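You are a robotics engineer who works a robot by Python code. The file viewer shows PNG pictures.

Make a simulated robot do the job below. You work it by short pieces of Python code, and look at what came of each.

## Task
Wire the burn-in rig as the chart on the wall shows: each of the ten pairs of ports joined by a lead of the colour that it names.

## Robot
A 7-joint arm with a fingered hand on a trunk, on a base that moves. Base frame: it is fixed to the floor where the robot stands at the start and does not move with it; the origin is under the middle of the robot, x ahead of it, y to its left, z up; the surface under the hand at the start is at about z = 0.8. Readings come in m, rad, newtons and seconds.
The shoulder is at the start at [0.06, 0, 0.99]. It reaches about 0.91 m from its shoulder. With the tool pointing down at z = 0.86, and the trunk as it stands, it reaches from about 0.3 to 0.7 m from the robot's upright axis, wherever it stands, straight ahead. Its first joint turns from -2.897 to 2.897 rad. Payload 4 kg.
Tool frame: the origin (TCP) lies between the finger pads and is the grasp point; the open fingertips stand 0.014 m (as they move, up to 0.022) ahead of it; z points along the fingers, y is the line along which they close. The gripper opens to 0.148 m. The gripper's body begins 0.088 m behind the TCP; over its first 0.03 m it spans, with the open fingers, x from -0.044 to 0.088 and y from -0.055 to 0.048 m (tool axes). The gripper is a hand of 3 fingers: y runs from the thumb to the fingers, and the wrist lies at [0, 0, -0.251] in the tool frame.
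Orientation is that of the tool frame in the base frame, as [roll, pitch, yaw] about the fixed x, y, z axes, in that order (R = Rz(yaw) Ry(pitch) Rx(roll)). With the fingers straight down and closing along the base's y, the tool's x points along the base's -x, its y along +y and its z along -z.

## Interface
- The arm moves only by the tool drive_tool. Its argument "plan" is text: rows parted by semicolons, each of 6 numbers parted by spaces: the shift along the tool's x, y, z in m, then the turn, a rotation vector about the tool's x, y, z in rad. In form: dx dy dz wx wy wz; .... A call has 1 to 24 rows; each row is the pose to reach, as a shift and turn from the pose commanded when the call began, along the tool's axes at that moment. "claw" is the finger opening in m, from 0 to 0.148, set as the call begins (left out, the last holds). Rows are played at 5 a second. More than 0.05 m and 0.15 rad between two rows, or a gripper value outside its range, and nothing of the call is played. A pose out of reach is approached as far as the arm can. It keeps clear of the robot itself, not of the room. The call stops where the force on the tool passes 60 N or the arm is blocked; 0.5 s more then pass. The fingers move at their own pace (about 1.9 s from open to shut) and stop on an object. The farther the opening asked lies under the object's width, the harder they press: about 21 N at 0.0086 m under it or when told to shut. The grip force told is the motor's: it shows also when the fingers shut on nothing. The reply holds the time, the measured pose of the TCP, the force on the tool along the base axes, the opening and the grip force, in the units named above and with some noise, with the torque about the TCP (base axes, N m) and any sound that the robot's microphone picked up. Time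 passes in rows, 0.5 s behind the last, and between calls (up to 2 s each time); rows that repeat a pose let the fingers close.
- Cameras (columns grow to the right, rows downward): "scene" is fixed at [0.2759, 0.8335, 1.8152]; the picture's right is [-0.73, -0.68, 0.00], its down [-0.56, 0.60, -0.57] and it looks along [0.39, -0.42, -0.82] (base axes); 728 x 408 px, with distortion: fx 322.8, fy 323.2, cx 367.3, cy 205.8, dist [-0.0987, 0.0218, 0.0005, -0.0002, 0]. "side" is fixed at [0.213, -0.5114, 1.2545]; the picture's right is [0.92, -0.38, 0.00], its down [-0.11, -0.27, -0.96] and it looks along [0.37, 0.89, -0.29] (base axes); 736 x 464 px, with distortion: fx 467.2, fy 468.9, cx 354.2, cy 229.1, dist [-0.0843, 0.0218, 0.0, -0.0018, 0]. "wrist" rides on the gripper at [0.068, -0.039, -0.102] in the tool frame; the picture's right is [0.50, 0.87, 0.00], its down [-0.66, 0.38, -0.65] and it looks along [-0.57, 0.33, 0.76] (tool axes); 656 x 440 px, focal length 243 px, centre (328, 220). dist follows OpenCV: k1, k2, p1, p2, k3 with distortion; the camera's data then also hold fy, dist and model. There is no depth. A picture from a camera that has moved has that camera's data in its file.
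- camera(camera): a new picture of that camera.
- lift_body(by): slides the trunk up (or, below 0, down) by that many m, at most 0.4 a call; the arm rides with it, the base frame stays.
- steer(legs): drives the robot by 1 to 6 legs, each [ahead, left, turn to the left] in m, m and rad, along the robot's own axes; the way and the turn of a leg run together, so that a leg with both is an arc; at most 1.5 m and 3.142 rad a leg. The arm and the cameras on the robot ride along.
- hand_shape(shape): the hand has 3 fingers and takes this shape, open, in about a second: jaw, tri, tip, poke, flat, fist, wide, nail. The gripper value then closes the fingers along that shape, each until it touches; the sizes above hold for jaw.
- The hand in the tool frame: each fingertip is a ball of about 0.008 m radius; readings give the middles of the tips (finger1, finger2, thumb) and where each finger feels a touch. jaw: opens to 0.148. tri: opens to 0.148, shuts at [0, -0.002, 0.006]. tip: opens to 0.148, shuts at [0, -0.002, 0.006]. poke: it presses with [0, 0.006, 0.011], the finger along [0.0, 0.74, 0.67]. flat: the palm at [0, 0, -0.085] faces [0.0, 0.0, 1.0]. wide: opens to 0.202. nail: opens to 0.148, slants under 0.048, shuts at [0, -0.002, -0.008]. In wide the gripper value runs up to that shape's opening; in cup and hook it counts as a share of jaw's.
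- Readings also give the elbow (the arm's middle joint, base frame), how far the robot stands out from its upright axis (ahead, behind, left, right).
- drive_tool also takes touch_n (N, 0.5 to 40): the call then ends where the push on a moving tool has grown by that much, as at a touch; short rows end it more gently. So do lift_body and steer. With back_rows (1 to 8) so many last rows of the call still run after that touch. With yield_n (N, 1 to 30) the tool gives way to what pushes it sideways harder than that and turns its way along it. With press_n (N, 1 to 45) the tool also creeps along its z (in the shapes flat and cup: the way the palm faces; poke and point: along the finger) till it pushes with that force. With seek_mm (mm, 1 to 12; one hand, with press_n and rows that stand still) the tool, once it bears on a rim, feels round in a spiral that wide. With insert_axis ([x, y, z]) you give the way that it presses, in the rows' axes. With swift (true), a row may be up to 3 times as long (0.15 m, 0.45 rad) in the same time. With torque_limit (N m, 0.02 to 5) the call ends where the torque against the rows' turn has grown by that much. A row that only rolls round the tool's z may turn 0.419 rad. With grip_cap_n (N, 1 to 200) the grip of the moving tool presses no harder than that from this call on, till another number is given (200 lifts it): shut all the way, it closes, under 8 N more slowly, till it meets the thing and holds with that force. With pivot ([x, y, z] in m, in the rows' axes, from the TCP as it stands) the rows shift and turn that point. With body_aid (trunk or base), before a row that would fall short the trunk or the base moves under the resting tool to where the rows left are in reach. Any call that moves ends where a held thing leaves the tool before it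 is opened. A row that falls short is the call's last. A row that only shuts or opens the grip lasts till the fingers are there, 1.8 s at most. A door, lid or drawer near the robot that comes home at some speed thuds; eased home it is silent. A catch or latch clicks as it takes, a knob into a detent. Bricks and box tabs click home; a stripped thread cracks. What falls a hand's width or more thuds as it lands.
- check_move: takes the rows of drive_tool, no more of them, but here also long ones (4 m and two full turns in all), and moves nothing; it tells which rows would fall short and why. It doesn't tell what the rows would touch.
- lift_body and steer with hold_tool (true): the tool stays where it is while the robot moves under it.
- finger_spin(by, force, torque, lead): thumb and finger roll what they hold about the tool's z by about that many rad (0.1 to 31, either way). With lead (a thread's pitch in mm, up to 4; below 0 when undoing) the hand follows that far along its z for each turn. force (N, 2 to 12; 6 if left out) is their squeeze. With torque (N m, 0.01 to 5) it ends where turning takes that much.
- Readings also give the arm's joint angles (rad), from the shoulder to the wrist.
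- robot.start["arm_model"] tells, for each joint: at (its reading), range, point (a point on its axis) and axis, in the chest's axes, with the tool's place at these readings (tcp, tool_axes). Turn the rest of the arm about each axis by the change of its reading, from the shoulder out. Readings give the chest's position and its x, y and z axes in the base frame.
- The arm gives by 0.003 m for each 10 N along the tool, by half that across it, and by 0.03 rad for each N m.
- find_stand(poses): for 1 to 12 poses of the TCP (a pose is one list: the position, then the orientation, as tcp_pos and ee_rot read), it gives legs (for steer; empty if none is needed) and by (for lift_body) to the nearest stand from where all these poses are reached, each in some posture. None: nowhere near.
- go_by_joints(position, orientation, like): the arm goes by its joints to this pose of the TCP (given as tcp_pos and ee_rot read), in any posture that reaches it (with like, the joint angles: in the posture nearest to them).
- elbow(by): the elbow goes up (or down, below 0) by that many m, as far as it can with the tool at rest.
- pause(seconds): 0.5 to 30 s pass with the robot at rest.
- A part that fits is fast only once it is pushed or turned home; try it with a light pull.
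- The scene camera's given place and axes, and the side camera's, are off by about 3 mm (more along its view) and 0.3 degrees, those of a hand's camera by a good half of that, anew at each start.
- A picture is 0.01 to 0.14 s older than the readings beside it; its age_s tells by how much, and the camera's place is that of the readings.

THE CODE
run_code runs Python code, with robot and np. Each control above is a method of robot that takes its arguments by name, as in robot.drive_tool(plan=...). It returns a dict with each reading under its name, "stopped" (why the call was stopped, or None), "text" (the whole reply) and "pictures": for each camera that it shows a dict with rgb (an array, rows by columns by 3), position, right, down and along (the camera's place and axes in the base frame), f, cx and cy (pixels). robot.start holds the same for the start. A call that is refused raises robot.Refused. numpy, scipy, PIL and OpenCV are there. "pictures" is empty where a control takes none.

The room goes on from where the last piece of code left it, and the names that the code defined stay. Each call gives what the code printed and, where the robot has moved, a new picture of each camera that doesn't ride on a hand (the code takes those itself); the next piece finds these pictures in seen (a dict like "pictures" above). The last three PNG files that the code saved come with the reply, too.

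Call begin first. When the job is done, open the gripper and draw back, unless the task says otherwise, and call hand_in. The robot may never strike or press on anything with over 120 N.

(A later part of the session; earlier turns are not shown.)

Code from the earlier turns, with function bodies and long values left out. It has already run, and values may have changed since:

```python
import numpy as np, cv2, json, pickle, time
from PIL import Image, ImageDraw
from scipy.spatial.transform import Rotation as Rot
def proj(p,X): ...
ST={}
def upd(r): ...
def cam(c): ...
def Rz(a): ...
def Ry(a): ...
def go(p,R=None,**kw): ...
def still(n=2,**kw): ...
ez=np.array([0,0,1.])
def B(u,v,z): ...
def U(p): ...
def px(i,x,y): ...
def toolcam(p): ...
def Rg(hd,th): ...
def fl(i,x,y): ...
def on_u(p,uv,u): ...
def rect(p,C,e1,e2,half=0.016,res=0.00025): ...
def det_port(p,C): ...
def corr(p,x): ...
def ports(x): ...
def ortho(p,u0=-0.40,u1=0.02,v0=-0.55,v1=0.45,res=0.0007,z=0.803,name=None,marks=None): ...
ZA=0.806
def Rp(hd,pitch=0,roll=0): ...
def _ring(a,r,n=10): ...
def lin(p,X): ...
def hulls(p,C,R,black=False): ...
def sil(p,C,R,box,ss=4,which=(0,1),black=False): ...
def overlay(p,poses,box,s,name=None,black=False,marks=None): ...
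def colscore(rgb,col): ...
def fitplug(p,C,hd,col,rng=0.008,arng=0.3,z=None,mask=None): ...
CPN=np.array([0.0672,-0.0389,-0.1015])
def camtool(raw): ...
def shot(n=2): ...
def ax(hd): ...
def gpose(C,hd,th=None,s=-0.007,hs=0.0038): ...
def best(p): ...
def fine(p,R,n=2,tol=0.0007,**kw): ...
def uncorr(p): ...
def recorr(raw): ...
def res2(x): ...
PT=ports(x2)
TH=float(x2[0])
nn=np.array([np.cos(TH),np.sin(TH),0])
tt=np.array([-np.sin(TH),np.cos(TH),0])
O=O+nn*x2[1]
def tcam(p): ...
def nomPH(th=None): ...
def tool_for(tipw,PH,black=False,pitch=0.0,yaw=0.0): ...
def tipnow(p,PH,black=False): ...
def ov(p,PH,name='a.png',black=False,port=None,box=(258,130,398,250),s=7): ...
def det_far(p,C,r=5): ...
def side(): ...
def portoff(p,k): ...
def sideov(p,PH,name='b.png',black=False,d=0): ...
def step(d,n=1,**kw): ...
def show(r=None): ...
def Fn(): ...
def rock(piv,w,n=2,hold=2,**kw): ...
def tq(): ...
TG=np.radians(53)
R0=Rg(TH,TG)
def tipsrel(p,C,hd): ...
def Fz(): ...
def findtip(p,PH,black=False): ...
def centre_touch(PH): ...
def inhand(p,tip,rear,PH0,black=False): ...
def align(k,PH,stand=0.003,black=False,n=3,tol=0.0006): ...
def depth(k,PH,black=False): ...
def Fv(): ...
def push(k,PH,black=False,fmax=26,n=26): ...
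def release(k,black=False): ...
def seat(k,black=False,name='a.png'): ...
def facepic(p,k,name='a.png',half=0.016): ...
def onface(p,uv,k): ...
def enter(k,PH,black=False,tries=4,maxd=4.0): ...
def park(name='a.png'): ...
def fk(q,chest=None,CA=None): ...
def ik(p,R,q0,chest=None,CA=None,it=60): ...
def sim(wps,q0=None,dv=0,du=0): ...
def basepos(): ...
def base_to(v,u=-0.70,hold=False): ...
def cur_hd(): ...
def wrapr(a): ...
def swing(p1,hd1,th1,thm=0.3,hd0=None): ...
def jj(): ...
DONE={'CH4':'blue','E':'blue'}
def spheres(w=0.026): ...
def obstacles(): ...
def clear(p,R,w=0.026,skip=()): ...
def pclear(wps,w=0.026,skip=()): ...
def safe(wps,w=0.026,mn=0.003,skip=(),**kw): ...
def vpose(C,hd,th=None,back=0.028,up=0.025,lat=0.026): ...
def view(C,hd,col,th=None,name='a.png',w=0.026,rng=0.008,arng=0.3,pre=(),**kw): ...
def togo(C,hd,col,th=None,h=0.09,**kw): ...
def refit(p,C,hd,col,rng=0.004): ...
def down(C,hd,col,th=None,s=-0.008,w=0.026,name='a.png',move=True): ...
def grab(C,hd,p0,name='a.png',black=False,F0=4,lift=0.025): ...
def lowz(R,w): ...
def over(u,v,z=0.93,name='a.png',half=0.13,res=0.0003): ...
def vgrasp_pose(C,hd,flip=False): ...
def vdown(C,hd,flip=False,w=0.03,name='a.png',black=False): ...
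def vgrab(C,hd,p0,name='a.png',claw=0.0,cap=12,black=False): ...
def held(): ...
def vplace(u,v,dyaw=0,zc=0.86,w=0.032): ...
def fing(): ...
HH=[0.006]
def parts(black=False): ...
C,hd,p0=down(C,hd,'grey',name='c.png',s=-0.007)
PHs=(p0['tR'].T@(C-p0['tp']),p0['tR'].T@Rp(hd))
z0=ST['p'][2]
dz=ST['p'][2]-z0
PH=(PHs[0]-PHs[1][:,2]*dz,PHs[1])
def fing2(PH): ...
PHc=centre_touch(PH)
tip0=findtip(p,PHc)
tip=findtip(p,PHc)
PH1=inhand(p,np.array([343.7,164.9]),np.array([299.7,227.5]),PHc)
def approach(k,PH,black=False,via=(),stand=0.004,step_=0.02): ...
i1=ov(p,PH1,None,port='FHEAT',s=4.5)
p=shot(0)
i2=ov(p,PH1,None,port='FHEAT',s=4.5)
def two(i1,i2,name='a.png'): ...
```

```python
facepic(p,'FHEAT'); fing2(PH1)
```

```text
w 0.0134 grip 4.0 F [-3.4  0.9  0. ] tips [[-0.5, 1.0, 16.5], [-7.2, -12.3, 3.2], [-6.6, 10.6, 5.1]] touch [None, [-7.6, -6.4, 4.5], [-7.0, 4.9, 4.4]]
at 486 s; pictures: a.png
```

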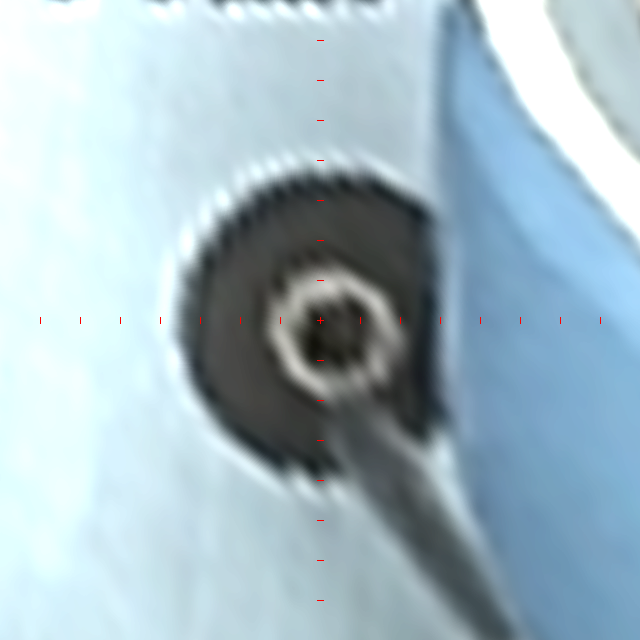

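```python
step(-nn*0.014,4); p=shot(); i1=ov(p,PH1,None,port='FHEAT',s=4.5); fing2(PH1)
still(4,claw=0.008); p=shot(); i2=ov(p,PH1,None,port='FHEAT',s=4.5); fing2(PH1); two(i1,i2)
```

```text
w 0.0134 grip 3.9 F [-0.   0.4 -0.2] tips [[-0.5, 1.0, 16.5], [-8.4, -12.0, 4.7], [-6.6, 10.6, 5.1]] touch [None, [-7.7, -5.8, 4.4], [-7.5, 5.8, 4.8]]
w 0.011 grip 8.0 F [-0.3 -0.  -0.1] tips [[-4.1, 0.4, 15.1], [-6.4, -11.7, 4.5], [-6.6, 10.6, 5.1]] touch [[-6.1, 1.7, 8.2], [-7.2, -6.7, 5.3], [-6.2, 5.4, 5.1]]
at 490 s; pictures: scene, side, a.png
```

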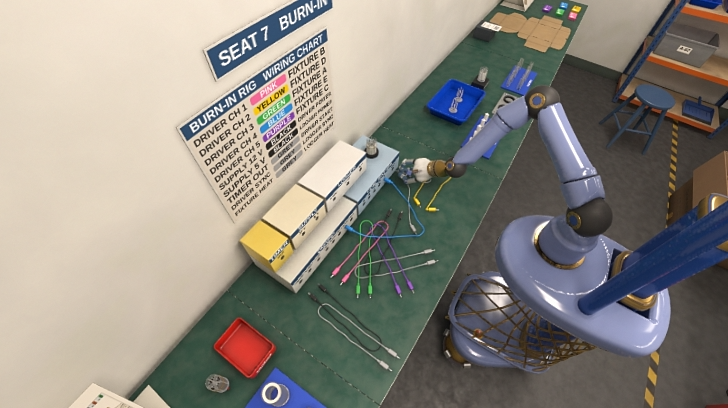

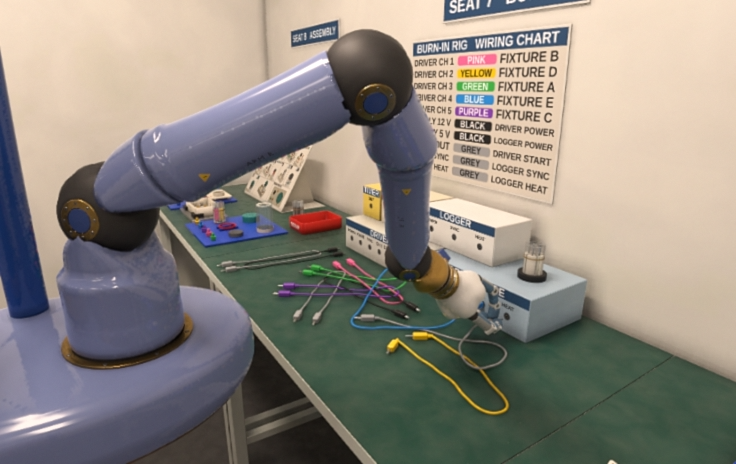

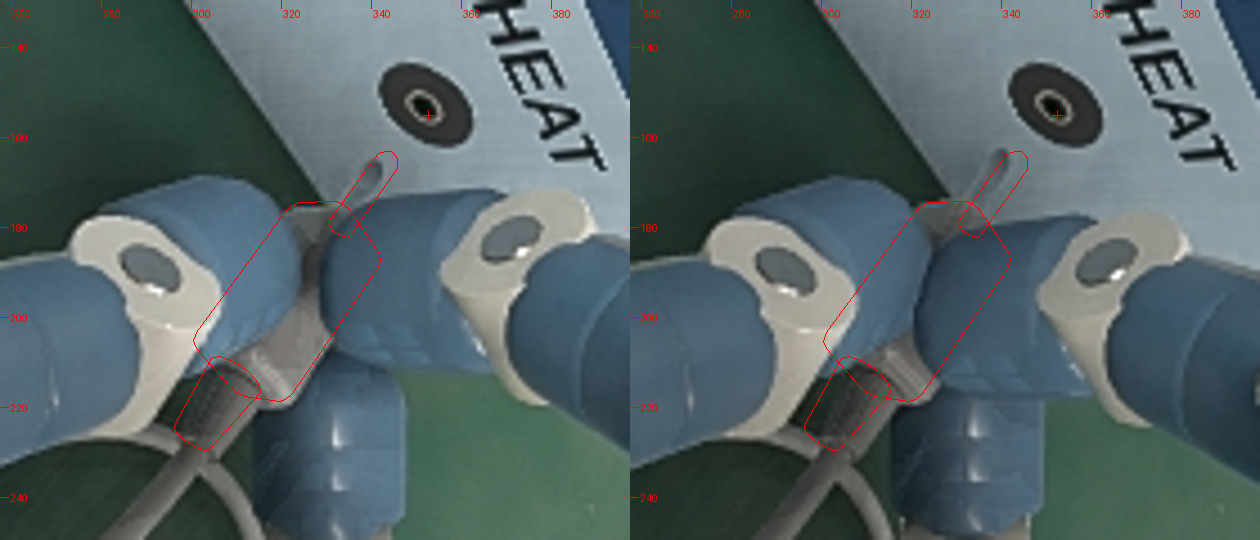

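```python
lib19=r'''
def portoff(p,k):
    C=PT[k]; res=0.000125; im,g=rect(p,C,-tt,-ez,half=0.014,res=res); G=im.astype(np.float32).mean(2)
    n=147; yy,xx=np.mgrid[:n,:n]-n//2; r=np.hypot(xx,yy)*res*1e3
    T=(np.tanh((r-7.55)/0.3)*np.exp(-((r-7.55)/0.9)**2)).astype(np.float32)
    hi=np.percentile(G,70); lo=np.percentile(G,8); S_=cv2.matchTemplate(np.clip(G,lo,max(hi,lo+40)).astype(np.float32),T,cv2.TM_CCORR)
    iy,ix=np.unravel_index(S_.argmax(),S_.shape)
    return g[ix+n//2]*-tt+g[iy+n//2]*-ez
def faceim(p,k,PH=None,black=False,half=0.011):
    d=portoff(p,k); im,g=rect(p,PT[k]+d,-tt,-ez,half=half,res=0.00006)
    im=Image.fromarray(np.clip(im.astype(float)*1.8,0,255).astype(np.uint8)); D_=ImageDraw.Draw(im); n=im.width; s=1/0.06
    for j in range(-10,11,2):
        D_.line([n/2+j*s,n/2-3,n/2+j*s,n/2+3],fill='red'); D_.line([n/2-3,n/2+j*s,n/2+3,n/2+j*s],fill='red')
    if PH is not None:
        h=hulls(p,p['tp']+p['tR']@PH[0],p['tR']@PH[1],black)[2]; q=[]
        for uv in h: e=onface(p,uv,k)-PT[k]-d; q.append((n/2-e@tt*1e3*s,n/2-e[2]*1e3*s))
        D_.line(q+[q[0]],fill='yellow')
    return im
def row(ims,name='a.png'):
    H=max(i.height for i in ims); W_=sum(i.width for i in ims); o=Image.new('RGB',(W_,H)); x=0
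    for i in ims: o.paste(i,(x,0)); x+=i.width
    o.save(name)
def enter(k,PH,black=False,tries=3,maxd=4.5,name='b.png'):
    ims=[]; ok=False
    for i in range(tries):
        dp=depth(k,PH,black); n=max(1,int(np.ceil((maxd-dp)/0.6)))
        r=step(nn*(maxd-dp)*1e-3,n,touch_n=2.0)
        still(2); dp=depth(k,PH,black); F=Fv(); p=shot(0); ims.append(faceim(p,k,PH,black))
        if dp>2.2: print('entered',round(dp,1),F); ok=True; break
        d=portoff(p,k); uv=proj(p,tipnow(p,PH,black)); e=onface(p,uv,k)-(PT[k]+d)
        print('touch at depth',round(dp,1),F,'miss v,z',(U(O+e)*1e3).round(1)[1:])
        if i==tries-1 or np.linalg.norm(e)<0.0005: break
        step(-nn*0.003,1); step(-np.clip(e,-0.003,0.003),1)
    row(ims,name); return ok
'''
exec(lib19)
PH1=inhand(p,np.array([339.5,164.0]),np.array([302.2,229.3]),(PH1[0]-0.001*PH1[1][:,2],PH1[1]))
p=approach('FHEAT',PH1); ov(p,PH1,port='FHEAT',s=4.5)
ok=enter('FHEAT',PH1)
```

```text
inhand mm [-0.2 -0.2  0.7] yaw,pitch deg [ 2.9 -3.5] res [ 0.1  0.3 -0.6 -0.9]
port seen off [0.  0.6 0.9] tip err [-2.8  1.3 -1.4]
port seen off [ 0.  -0.4 -0.6] tip err [-0.2 -0.5  0.6]
t 493.1 uvz [-0.0383 -0.276   0.8489] F [-0.1 -0.5 -0.3] w 0.0107 grip 6.4 stop  {} touch [0, 1, 1]
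touch at depth 0.3 [-1.3 -0.1 -0.3] miss v,z [-0.4  2. ]
touch at depth -1.2 [-1.3 -0.1 -0.1] miss v,z [-1.6 -1. ]
touch at depth 1.8 [-0.5  0.6  0.2] miss v,z [3.6 4. ]
at 505 s; pictures: scene, side, a.png, b.png
```

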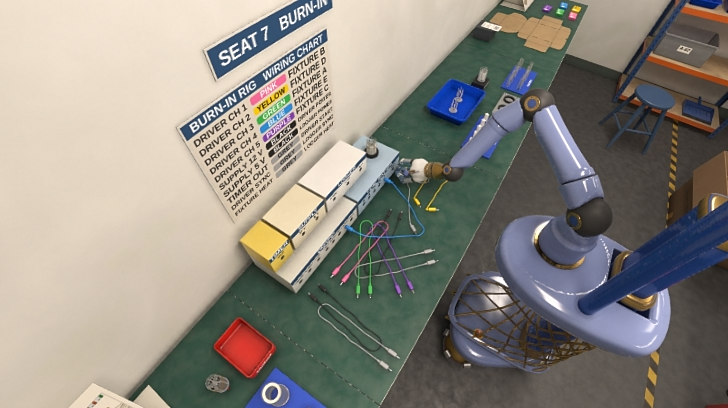

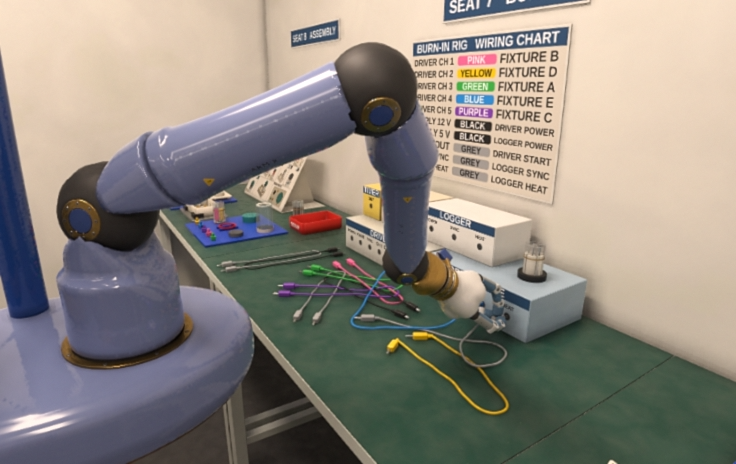

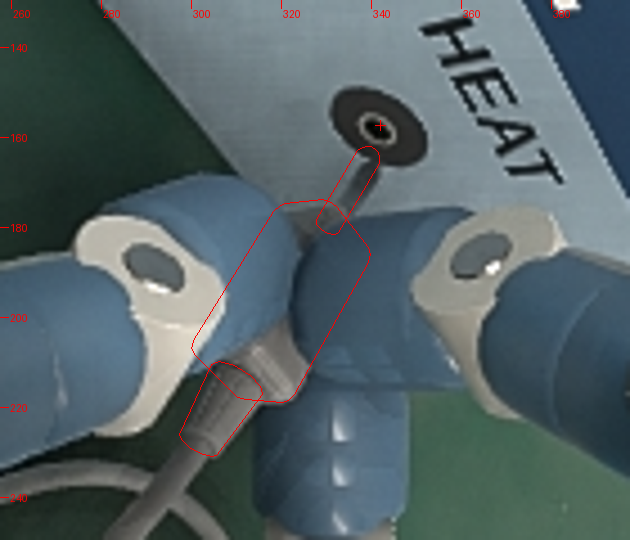

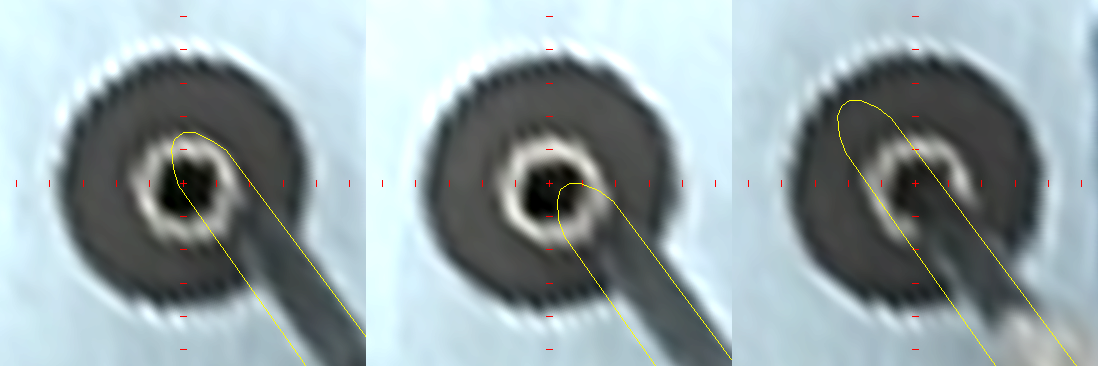

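```python
for i in range(5):
    step(nn*0.0012,1); still(2); print(round(depth('FHEAT',PH1),1),Fv())
    if -Fv()[0]>4.5: break
p=shot(0); i1=ov(p,PH1,None,port='FHEAT',s=4.5); i2=faceim(p,'FHEAT',PH1); row([i1,i2]); fing2(PH1)
```

```text
1.8 [-0.5  0.9  0.2]
3.1 [-3.3  1.   0.2]
3.7 [-4.1  1.1  0.8]
5.4 [-3.1  0.9  0.4]
6.5 [-4.5  0.3  0.3]
w 0.0119 grip 9.7 F [-4.5  0.3  0.3] tips [[-6.8, 1.4, 14.5], [-8.3, -10.1, 4.4], [-5.7, 10.9, 4.7]] touch [[-7.0, 1.8, 8.8], [-7.5, -6.3, 4.8], [-6.8, 5.8, 4.1]]
at 511 s; pictures: scene, side, a.png
```

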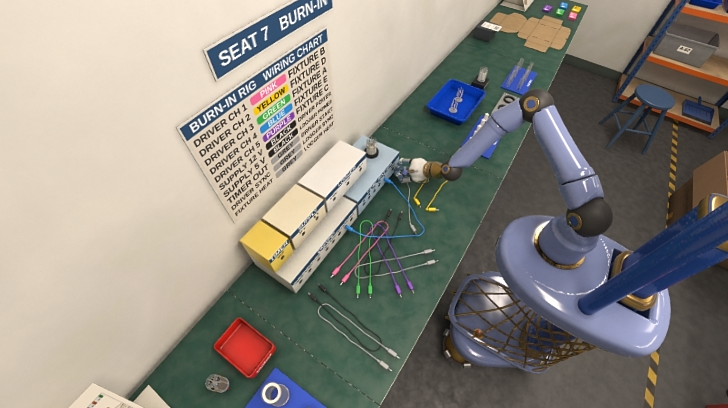

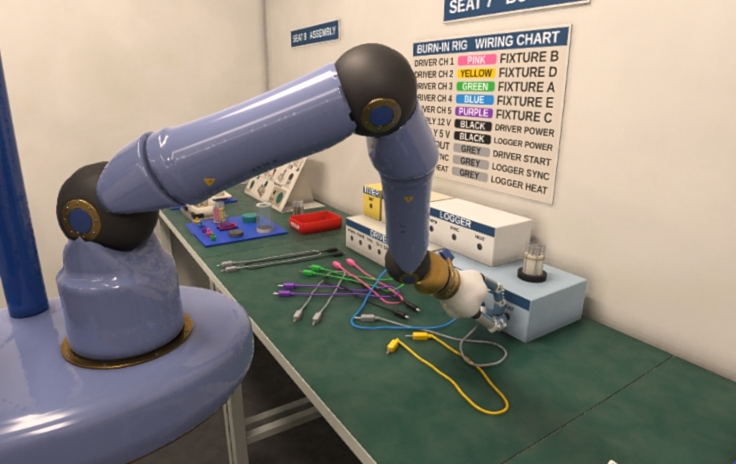

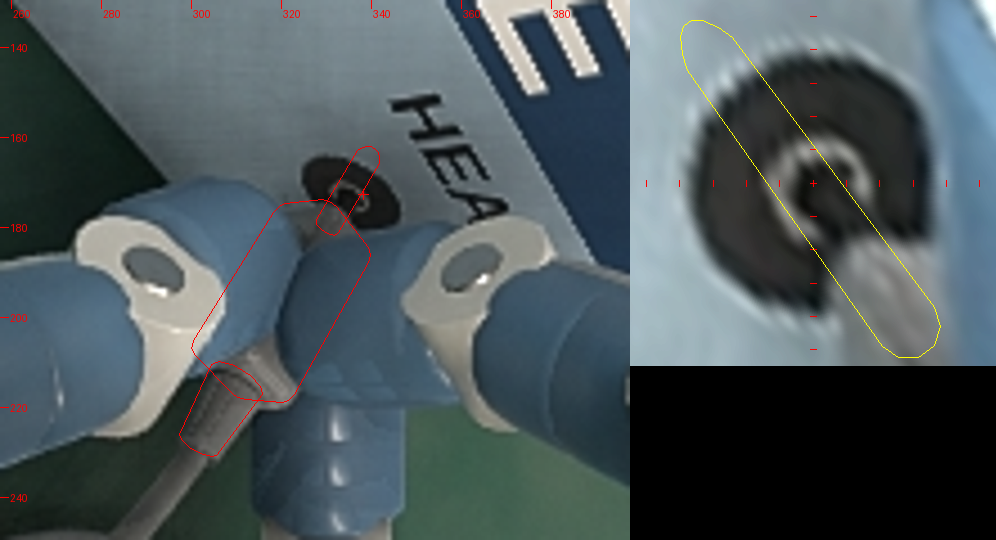

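```python
lib20=r'''
def regrip(k,PH,black=False,hs=0.0,name='a.png',s=-0.007):
    L=0.011 if black else 0.014
    dp=depth(k,PH,black)*1e-3; F=-Fv()[0]
    if F>1.5: step(-nn*F*0.0003,1)
    still(3,claw=0.022); p=shot(); show()
    Cp=PT[k]+nn*(dp-L-0.013)
    c=proj(p,Cp).astype(int); i1=overlay(p,[(Cp,Rp(TH))],(268,140,388,250),4.5,None,black=black)
    G,R=gpose(Cp,TH,None,s=s,hs=hs); e=G-best(p); print('shift',(U(O+e)*1e3).round(1))
    if np.linalg.norm(e)>0.009: row([i1],name); raise RuntimeError('regrip shift large')
    rv=Rot.from_matrix(ST['R'].T@R).as_rotvec(); dl=ST['R'].T@e
    upd(robot.drive_tool(plan=';'.join(' '.join('%.5f'%v for v in np.r_[dl,rv]*f) for f in (.33,.66,1))))
    still(4,claw=0.0); p=shot(); PHn=(p['tR'].T@(Cp-best(p)),p['tR'].T@Rp(TH)); fing2(PHn)
    row([i1,ov(p,PHn,None,black,port=k,box=(268,140,388,250),s=4.5)],name); return PHn
'''
exec(lib20)
PH2=regrip('FHEAT',PH1)
```

```text
t 513.7 uvz [-0.0278 -0.2729  0.8476] F [-0.4 -0.  -0.2] w 0.022 grip 0.0 stop  {} touch []
shift [ 0.9 -3.5 -2.2]
w 0.0069 grip 21.0 F [0.7 0.5 3.8] tips [[0.0, 0.1, 14.4], [-3.8, -12.2, 5.7], [-4.2, 10.2, 4.7]] touch [[5.4, -2.0, 8.0], [-4.4, -6.4, 5.8], [-4.6, 5.5, 5.1]]
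at 517 s; pictures: scene, side, a.png
```

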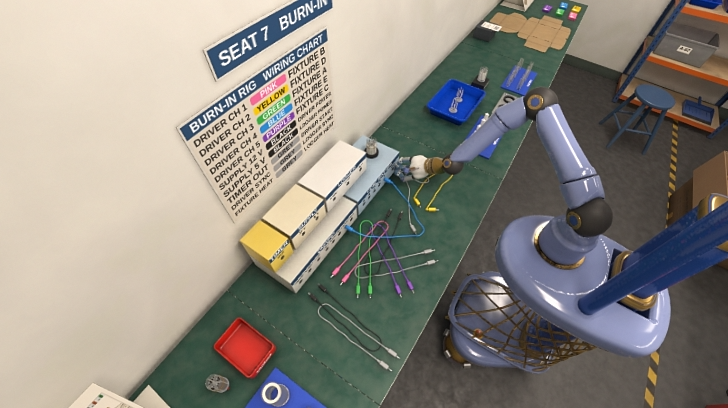

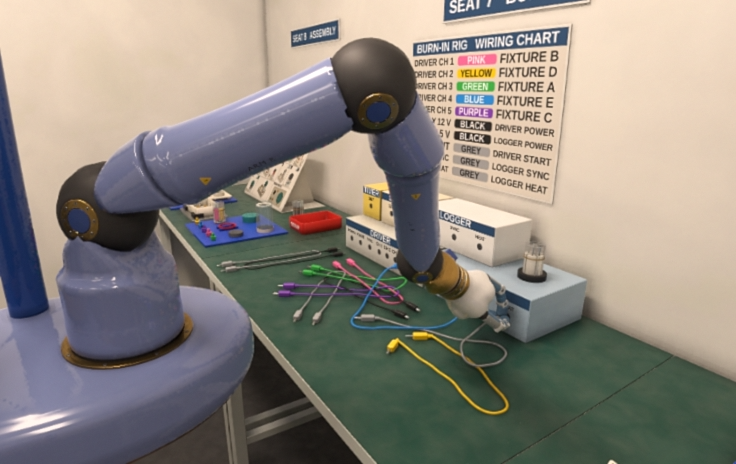

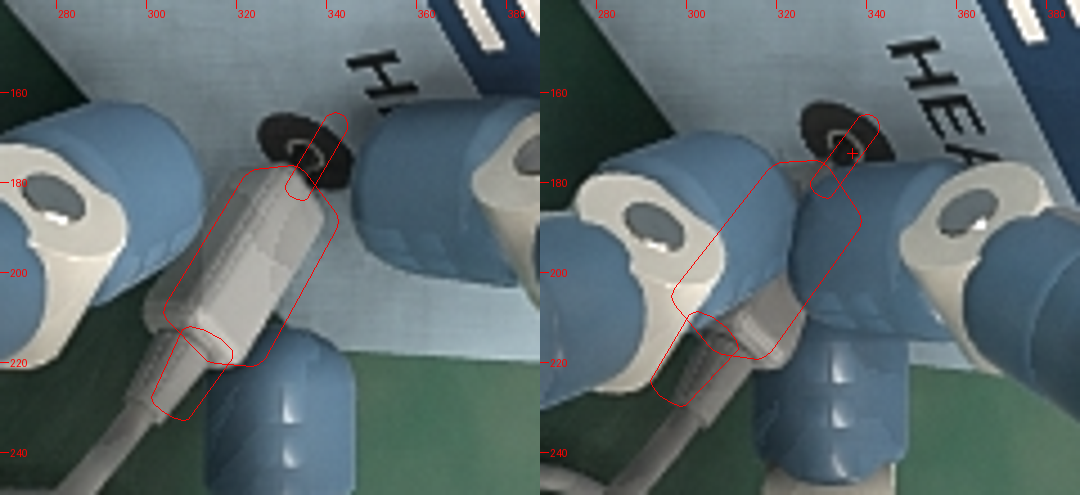

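```python
PH2=regrip('FHEAT',PH2,hs=-0.0045,s=-0.009)
```

```text
t 519.0 uvz [-0.0272 -0.2771  0.8478] F [ 0.2 -0.2 -0.2] w 0.0233 grip 0.1 stop  {} touch []
shift [-2.3  0.7 -6. ]
w 0.0118 grip 21.0 F [0.1 0.7 5.7] tips [[3.2, -1.3, 13.4], [-7.1, -12.7, 0.2], [-7.2, 8.1, 0.3]] touch [[8.0, -2.4, 5.9], [-6.8, -8.9, -0.3], [-7.2, 4.7, 0.3]]
at 522 s; pictures: scene, side, a.png
```

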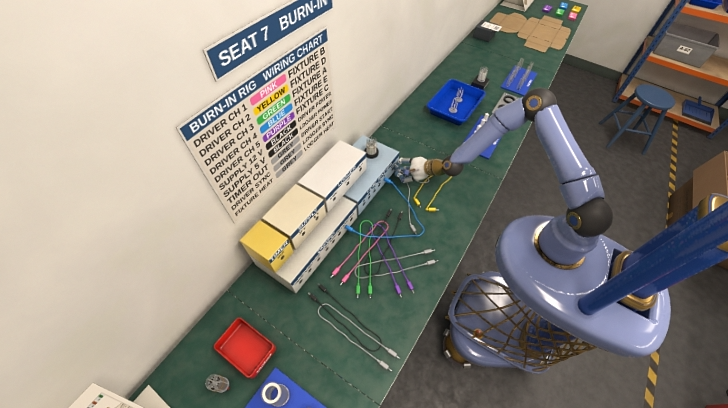

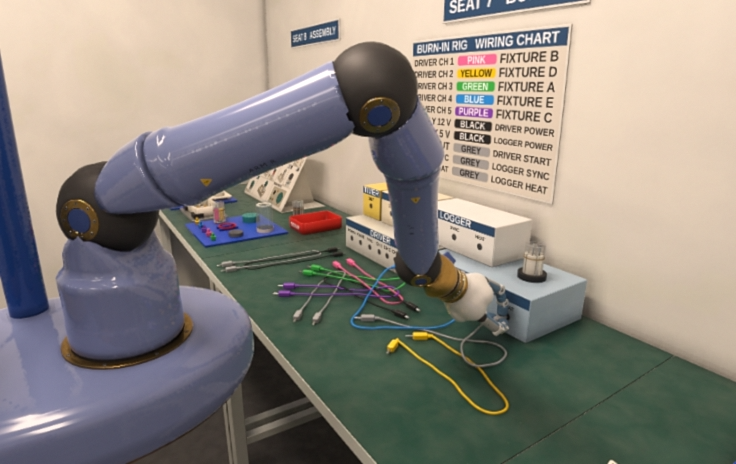

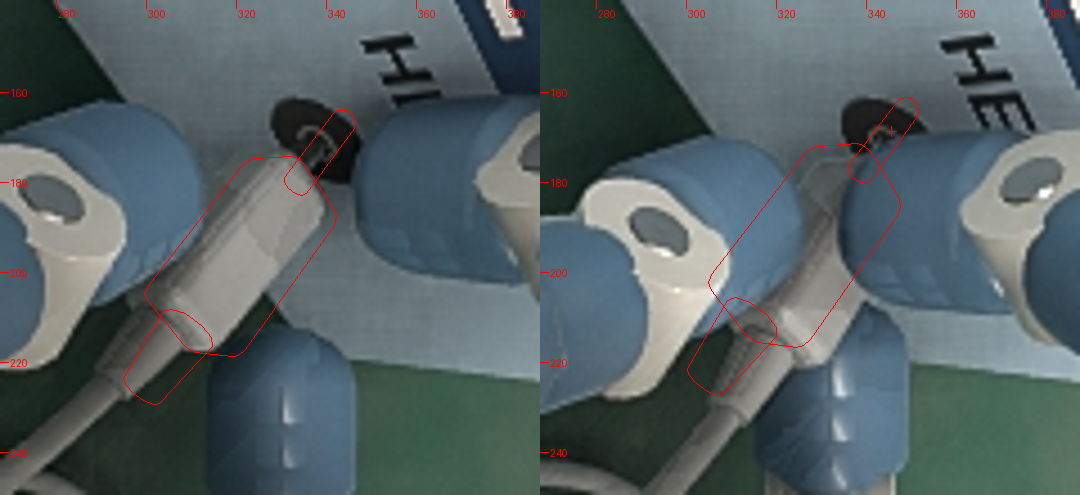

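```python
step(ez*0.001,1)
res=push('FHEAT',PH2); fing2(PH2); p=shot(0); ov(p,PH2,'b.png',port='FHEAT',s=4.5)
```

```text
deep 8.1:-3,1,5 | 8.3:-4,2,4 | 8.7:-9,0,4 | 9.1:-12,1,4 | 10.2:-12,1,2 | 9.3:-16,-1,3 | 12.0:-17,-1,4 | 12.4:-16,0,2 | 15.3:-15,1,5 | 15.7:-14,1,3 | 16.3:-17,0,4 | 16.8:-17,-2,4 | 18.7:-18,-0,4 | 22.6:-16,0,2 w 0.0137
w 0.0137 grip 20.9 F [-16.1   0.2   2.5] tips [[-6.7, -1.1, 8.7], [-8.8, -12.4, -1.0], [-7.8, 9.7, -0.7]] touch [[-3.1, -1.3, 0.7], [-9.1, -7.7, -1.3], [-7.9, 5.5, -0.4]]
at 531 s; pictures: scene, side, b.png
```

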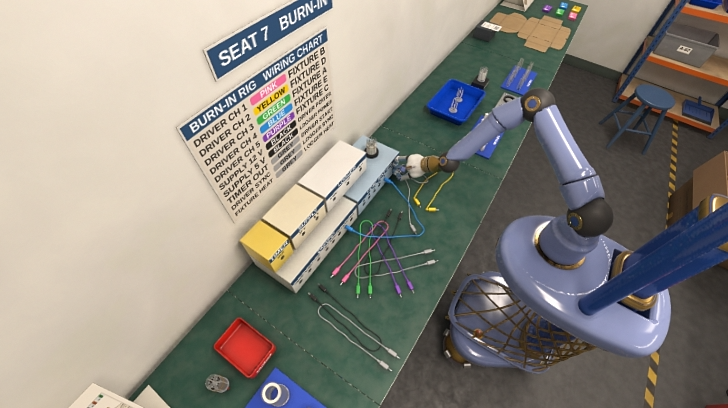

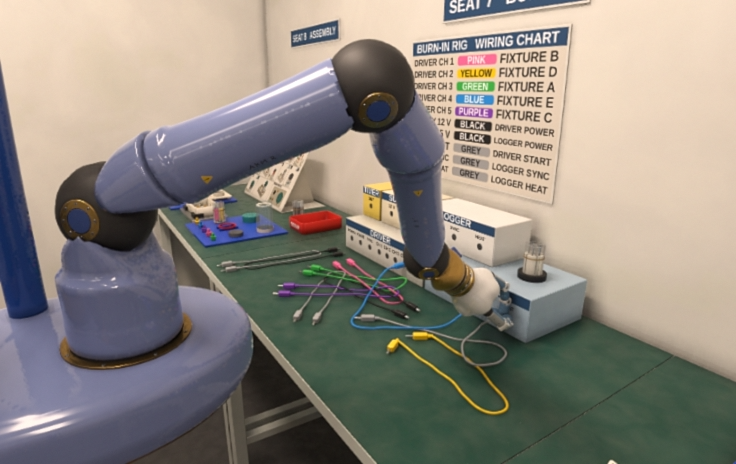

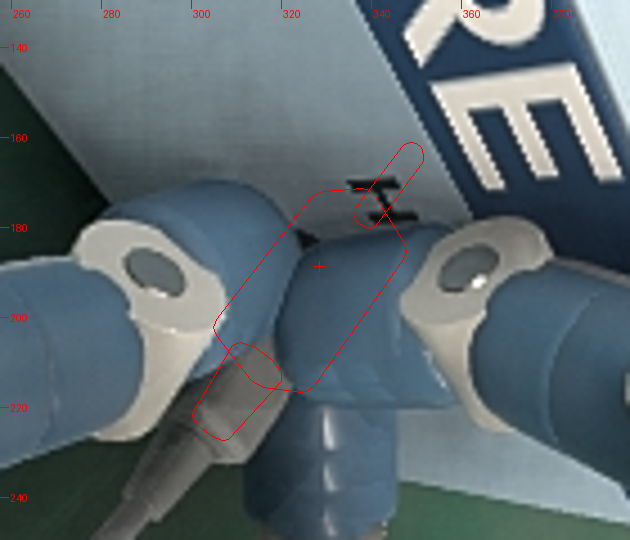

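```python
step(-nn*0.005,2); show(); step(-nn*0.004,2,claw=0.022); step(-nn*0.012,3); p=shot(); show()
def gapview(p,k,gap,black=False,s=4.5):
    d=portoff(p,k); Cp=PT[k]+d-nn*(0.013+gap); c=proj(p,Cp).astype(int)
    return overlay(p,[(Cp,Rp(TH))],(c[0]-50,c[1]-50,c[0]+50,c[1]+50),s,None,black=black)
b=side(); Cp=PT['FHEAT']-nn*0.02; c=proj(b,Cp).astype(int)
row([gapview(p,'FHEAT',0.007,s=5),overlay(b,[(Cp,Rp(TH))],(c[0]-25,c[1]-25,c[0]+25,c[1]+25),10)])
```

```text
t 531.4 uvz [-0.0146 -0.2754  0.8487] F [-5.   1.5  3.6] w 0.0127 grip 21.0 stop  {} touch [1, 1, 1]
t 533.9 uvz [-0.0252 -0.2747  0.8477] F [ 0.2 -0.1 -0. ] w 0.0222 grip 0.0 stop  {} touch []
at 534 s; pictures: scene, side, a.png
```

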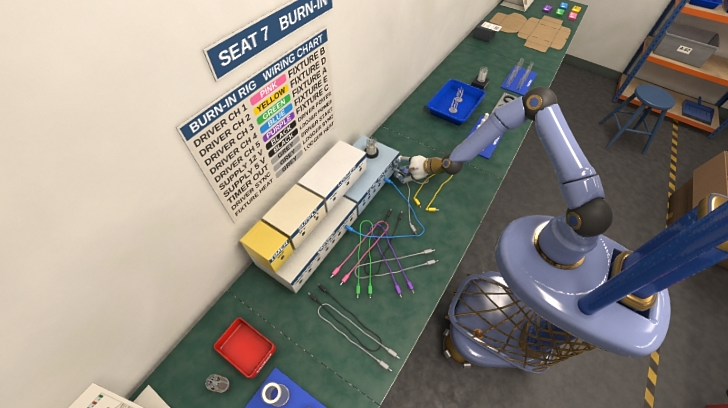

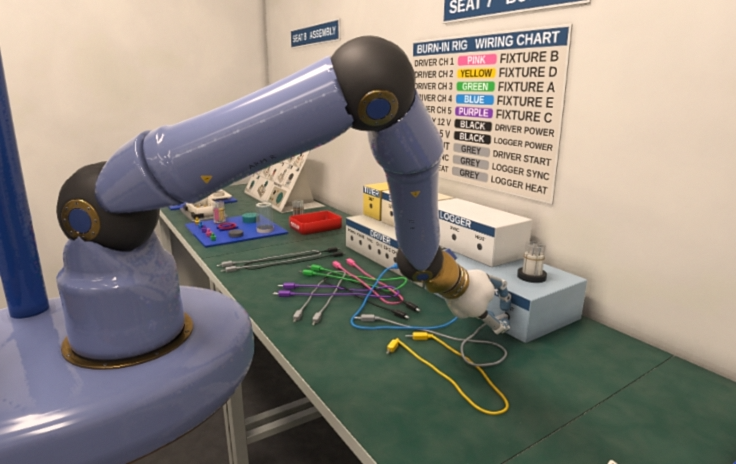

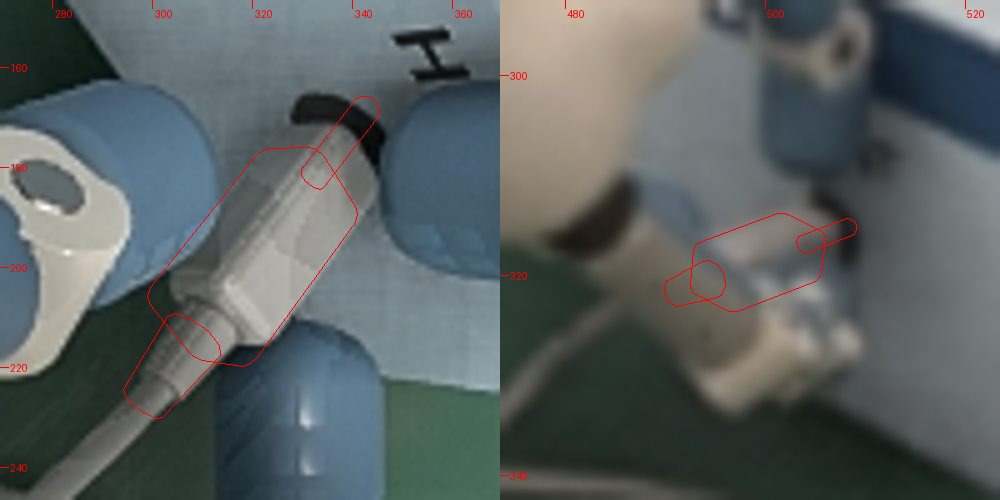

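```python
lib21=r'''
RI=Rz(TH)@Ry(-np.radians(12))@Rg(-np.pi/3,0)
def inspect_pose(k,dv=0.0):
    cpos=PT[k]-0.001*nn+dv*tt+0.158*ez; return cpos-RI@CPN,RI
def gapim(p,k,black=False,s=0.00012):
    Cp=PT[k]-0.013*nn; im,g=rect(p,PT[k]-0.014*nn,-tt,-nn,half=0.022,res=s); im=Image.fromarray(im[:,70:-70]); D_=ImageDraw.Draw(im); D_.text((3,3),k,fill='red'); return im
def inspect(ks,name='a.png',move=True):
    vm=np.mean([U(PT[k])[1] for k in ks]); k=ks[0]; P_,R=inspect_pose(k,vm-U(PT[k])[1])
    if move:
        if abs(wrapr(cur_hd()[0]-TH+np.pi/3))>0.3:
            p_=U(ST['p']); safe([(B(min(p_[0],P_[0]*0+U(P_)[0]-0.03),p_[1],max(p_[2],P_[2]+0.03)),ST['R'])],w=0.023,mn=-0.004,skip=tuple(DONE))
        safe([(P_+0.03*ez-0.02*nn,R),(P_,R)],claw=0.01,w=0.023,hold=1)
    p=shot(); print('cam',U(p['position'])); row([gapim(p,k) for k in ks],name); return p
'''
exec(lib21)
step(-nn*0.012+ez*0.022,4); step(-nn*0.03+ez*0.02,3)
p=inspect(['E','FHEAT'])
```

```text
cam [ 0.0005 -0.2416  0.9972]
at 540 s; pictures: scene, side, a.png
```

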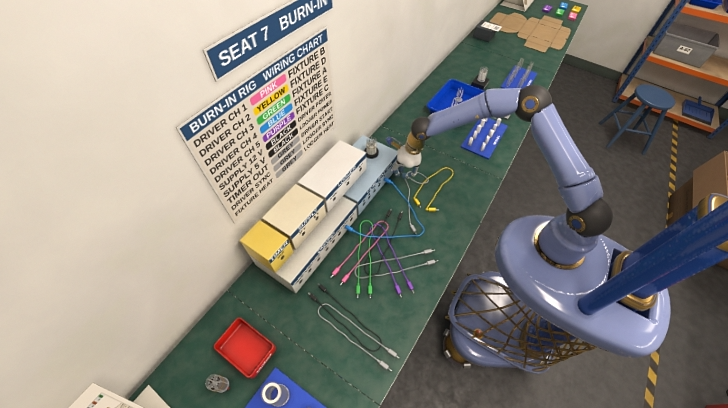

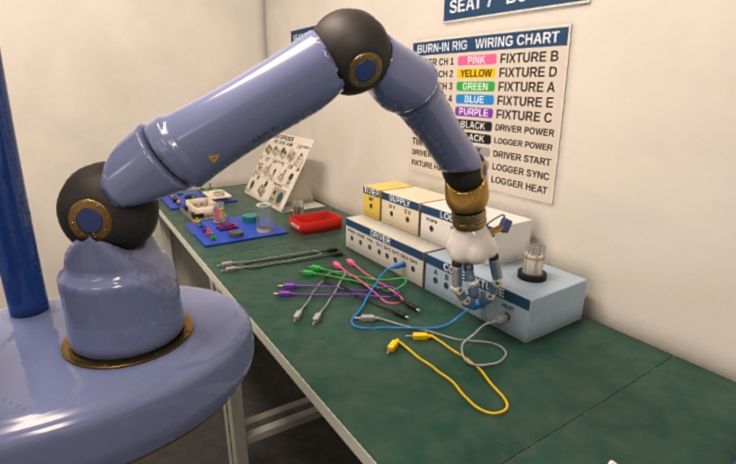

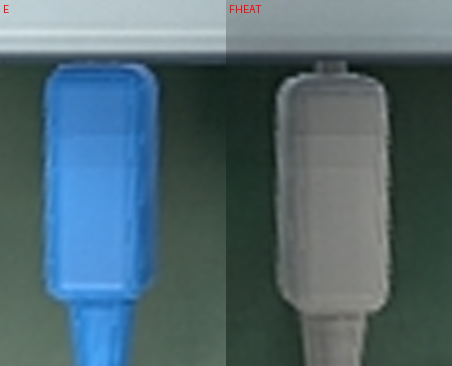

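```python
lib22=r'''
def shoulder(k,gap,black=False,s=-0.0205,hs=-0.004,claw=0.0,start=True,name='b.png',fmax=28):
    Cp=PT[k]-nn*(0.013+gap); G,R=gpose(Cp,TH,None,s=s,hs=hs)
    if start:
        safe([(G+0.06*ez-0.02*nn,R)],claw=0.023,w=0.023,skip=(k,))
        safe([(G+0.02*ez,R)],w=0.023,skip=(k,),mn=-0.002)
    p=shot(); e=G-best(p); step(e*[1,1,0],1); step(ez*e[2],max(1,int(abs(e[2])/0.004))); show()
    still(4,claw=claw); p=shot(); PHn=(p['tR'].T@(Cp-best(p)),p['tR'].T@Rp(TH)); fing2(PHn)
    i1=ov(p,PHn,None,black,port=k,box=(268,140,388,250),s=4.5)
    res=push(k,PHn,black,fmax=fmax); fing2(PHn); p=shot(0)
    row([i1,ov(p,PHn,None,black,port=k,box=(268,140,388,250),s=4.5)],name); return res,PHn
'''
exec(lib22)
res,PH2=shoulder('FHEAT',0.0015)
```

```text
t 545.7 uvz [-0.0347 -0.2766  0.8436] F [ 0.1 -0.5  0.2] w 0.0218 grip 0.1 stop  {} touch []
w 0.0057 grip 5.0 F [-2.1  0.1  0.3] tips [[-10.6, 2.1, 13.7], [-19.2, -8.4, -0.5], [-19.2, 11.7, 1.4]] touch [[-6.3, 0.7, 6.5], [-14.9, -5.1, 0.3], [-15.7, 7.4, 1.5]]
snap 12.9:-7,1,2 | 15.1:-9,0,2 [snap] w 0.0059
w 0.0059 grip 5.2 F [-8.6  0.3  2.3] tips [[-11.6, 3.0, 13.5], [-19.2, -8.4, -0.5], [-19.2, 11.7, 1.4]] touch [[-6.4, 2.8, 7.1], [-16.7, -3.4, -0.1], [-15.4, 8.5, 1.4]]
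at 548 s; pictures: scene, side, b.png
```

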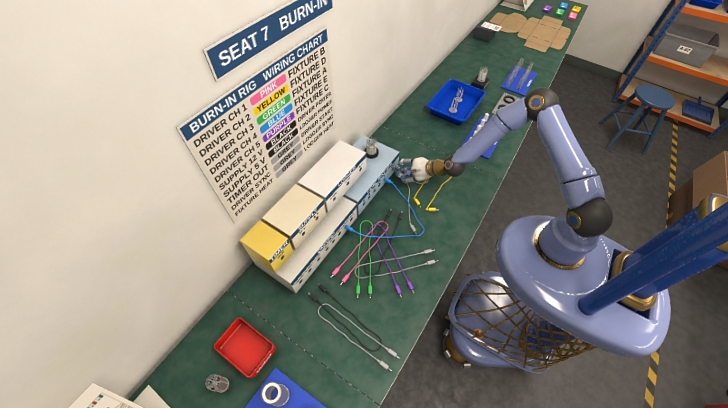

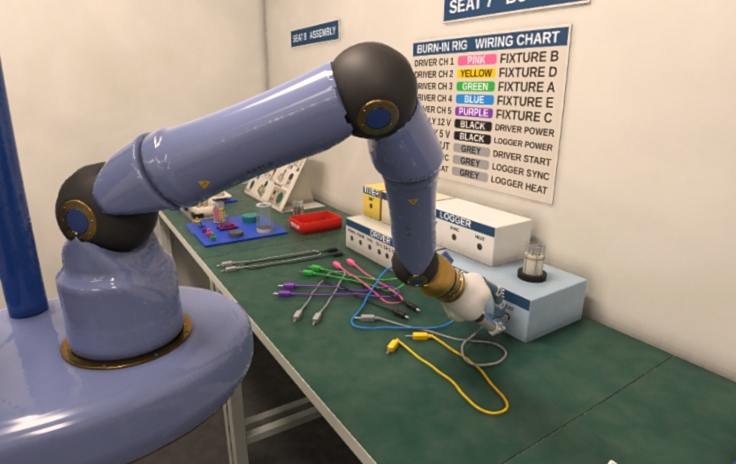

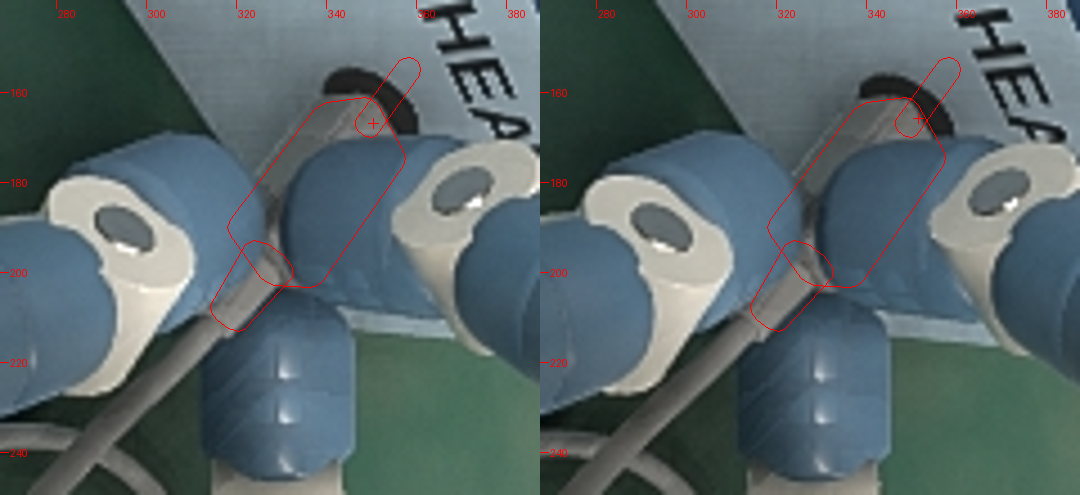

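```python
DONE['FHEAT']='grey'
def letgo(k):
    for i in range(6):
        F=-Fv()[0]
        if F<2.5: break
        step(-nn*min(0.006,F*0.0003+0.0005),1)
    still(2,claw=0.018); step(-nn*0.005,3,claw=0.023); show()
    step(-nn*0.010+ez*0.022,4); show(); step(-nn*0.02+ez*0.02,2)
letgo('FHEAT')
safe([(B(-0.15,-0.3,0.98),R0),(B(-0.25,-0.42,1.02),Rg(TH-0.3,0.5))]); jj()
ortho(cam('scene'),name='a.png',v0=-0.5,v1=0.42)
```

```text
t 551.8 uvz [-0.0401 -0.2754  0.8428] F [-0.2 -0.5  0.1] w 0.0226 grip 0.1 stop  {} touch []
t 552.9 uvz [-0.0474 -0.276   0.8637] F [-0.6  0.1  0.9] w 0.0226 grip 0.1 stop  {} touch []
q [1.141, 0.161, 0.595, 2.241, 0.143, 0.288, 0.646] elbow [-0.59 -0.27  1.44]
at 556 s; pictures: scene, side, a.png
```

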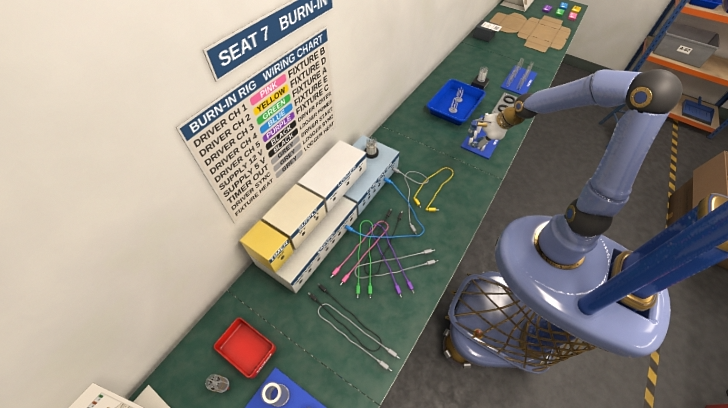

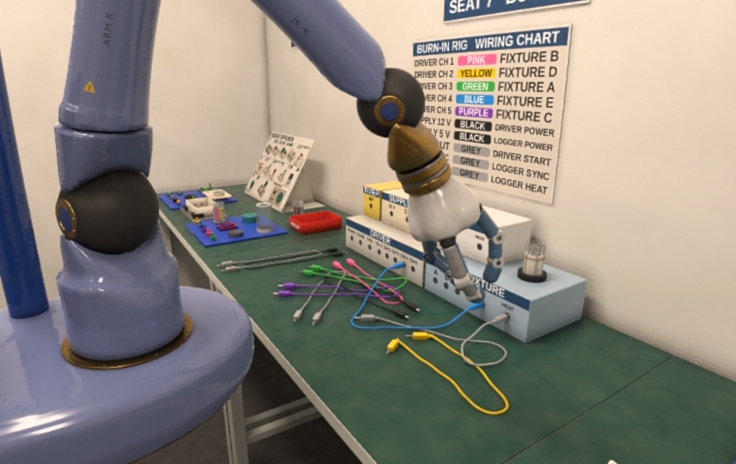

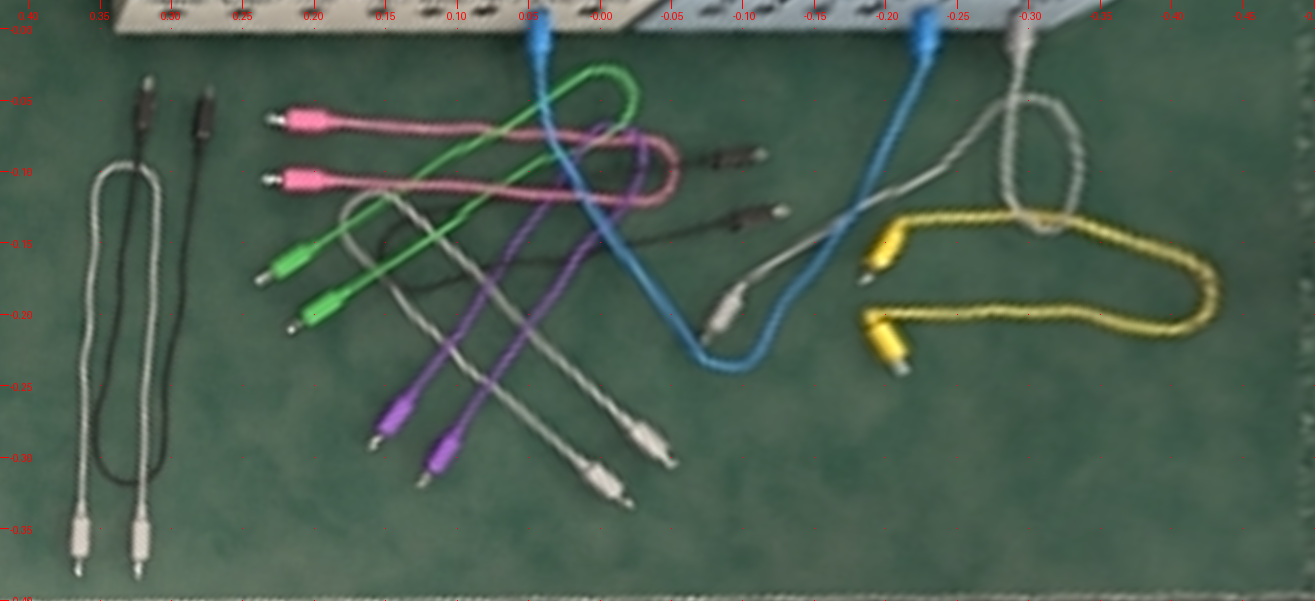

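```python
def vlook(C,hd,col,flip=False,name='b.png',rng=0.008,arng=0.25,z=None):
    G,R=vgrasp_pose(C,hd,flip); h_=hd-np.pi/6+(np.pi if flip and hd-TH<0 else -np.pi if flip else 0)
    cp=R@CPN; dirc=-cp[:2]/np.linalg.norm(cp[:2]); P_=np.r_[G[:2]+dirc*0.012,0.862]
    if ST['p'][2]<0.86: step(ez*(0.87-ST['p'][2]),4)
    safe(swing(np.r_[P_[:2],0.91],h_,0.0,thm=0.1,hd0=curh())+[(P_,R)],claw=0.045,w=0.045,hold=2)
    p=shot(); C2,hd2,q,box=fitplug(p,C,hd,col,rng,arng,z=z); print('fit',U(C2),np.degrees(hd2-TH).round(1),'q',round(q,2)); C2[2]=ZA
    overlay(p,[(C2,Rp(hd2))],(208,70,448,250),3,name,black=col=='black'); return C2,hd2
def curh():
    h=wrapr(cur_hd()[0]-TH); q=ST['r']['joint angles']; est=1.2-(q[0]+q[2]*0.8*0+q[6])-0.0
    return TH+h+2*np.pi*np.round((est-h)/(2*np.pi))
def swing(p1,hd1,th1,thm=0.3,hd0=None):
    h0=curh() if hd0 is None else hd0; p0=ST['p']; W=[]
    if abs(hd1-h0)<0.7: return [(p1,Rg(hd1,th1))]
    W.append((p0*.8+p1*.2,Rg(h0,thm))); n=int(np.ceil(abs(hd1-h0)/0.8))
    for i in range(1,n+1): f=.2+.6*i/n; W.append((p0*(1-f)+p1*f,Rg(h0+(hd1-h0)*i/n,thm)))
    W.append((p1,Rg(hd1,th1))); return W
def vdown(C,hd,flip=False,w=0.03,name='a.png',black=False):
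    G,R=vgrasp_pose(C,hd,flip)
    safe([(G+0.035*ez,R),(G+0.02*ez,R)],claw=w,w=w,hold=1); p=shot(); e=G-best(p); e[2]=0; step(e,1)
    step(-ez*0.010,2)
    for i in range(10):
        step(-ez*0.0015,1)
        if Fz()>2.2: break
    p=shot(); show(); print(tipsrel(p,C,hd).tolist()); overlay(p,[(C,Rp(hd))],(218,120,438,290),3,name,black=black); return p
print(np.degrees(curh()-TH))
C,hd=vlook(B(-0.219,-0.205,ZA),TH+np.radians(212),'yellow'); jj()
p0=vdown(C,hd,name='c.png')
PH=vgrab(C,hd,p0)
```

```text
-17.089574971429414
Traceback (most recent call last):
  File "code78", line 26, in <module>
    C,hd=vlook(B(-0.219,-0.205,ZA),TH+np.radians(212),'yellow'); jj()
         ~~~~~^^^^^^^^^^^^^^^^^^^^^^^^^^^^^^^^^^^^^^^^^^^^^^^^^
  File "code78", line 5, in vlook
    safe(swing(np.r_[P_[:2],0.91],h_,0.0,thm=0.1,hd0=curh())+[(P_,R)],claw=0.045,w=0.045,hold=2)
    ~~~~^^^^^^^^^^^^^^^^^^^^^^^^^^^^^^^^^^^^^^^^^^^^^^^^^^^^^^^^^^^^^^^^^^^^^^^^^^^^^^^^^^^^^^^^
RuntimeError: would fall short: row 11, 12, 13 (row 11: joint 6, 7 at its end (1 is at the shoulder); short by 0.0 m and 0.07 rad; another posture of the arm reaches the last pose; with body_aid the robot looks for a place from which the rows are in reach)
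fingertips at the last pose, as now bent (base frame): [[0.553, 0.162, 0.859], [0.578, 0.185, 0.859], [0.585, 0.151, 0.859]]
at 556 s; pictures: scene, side
```

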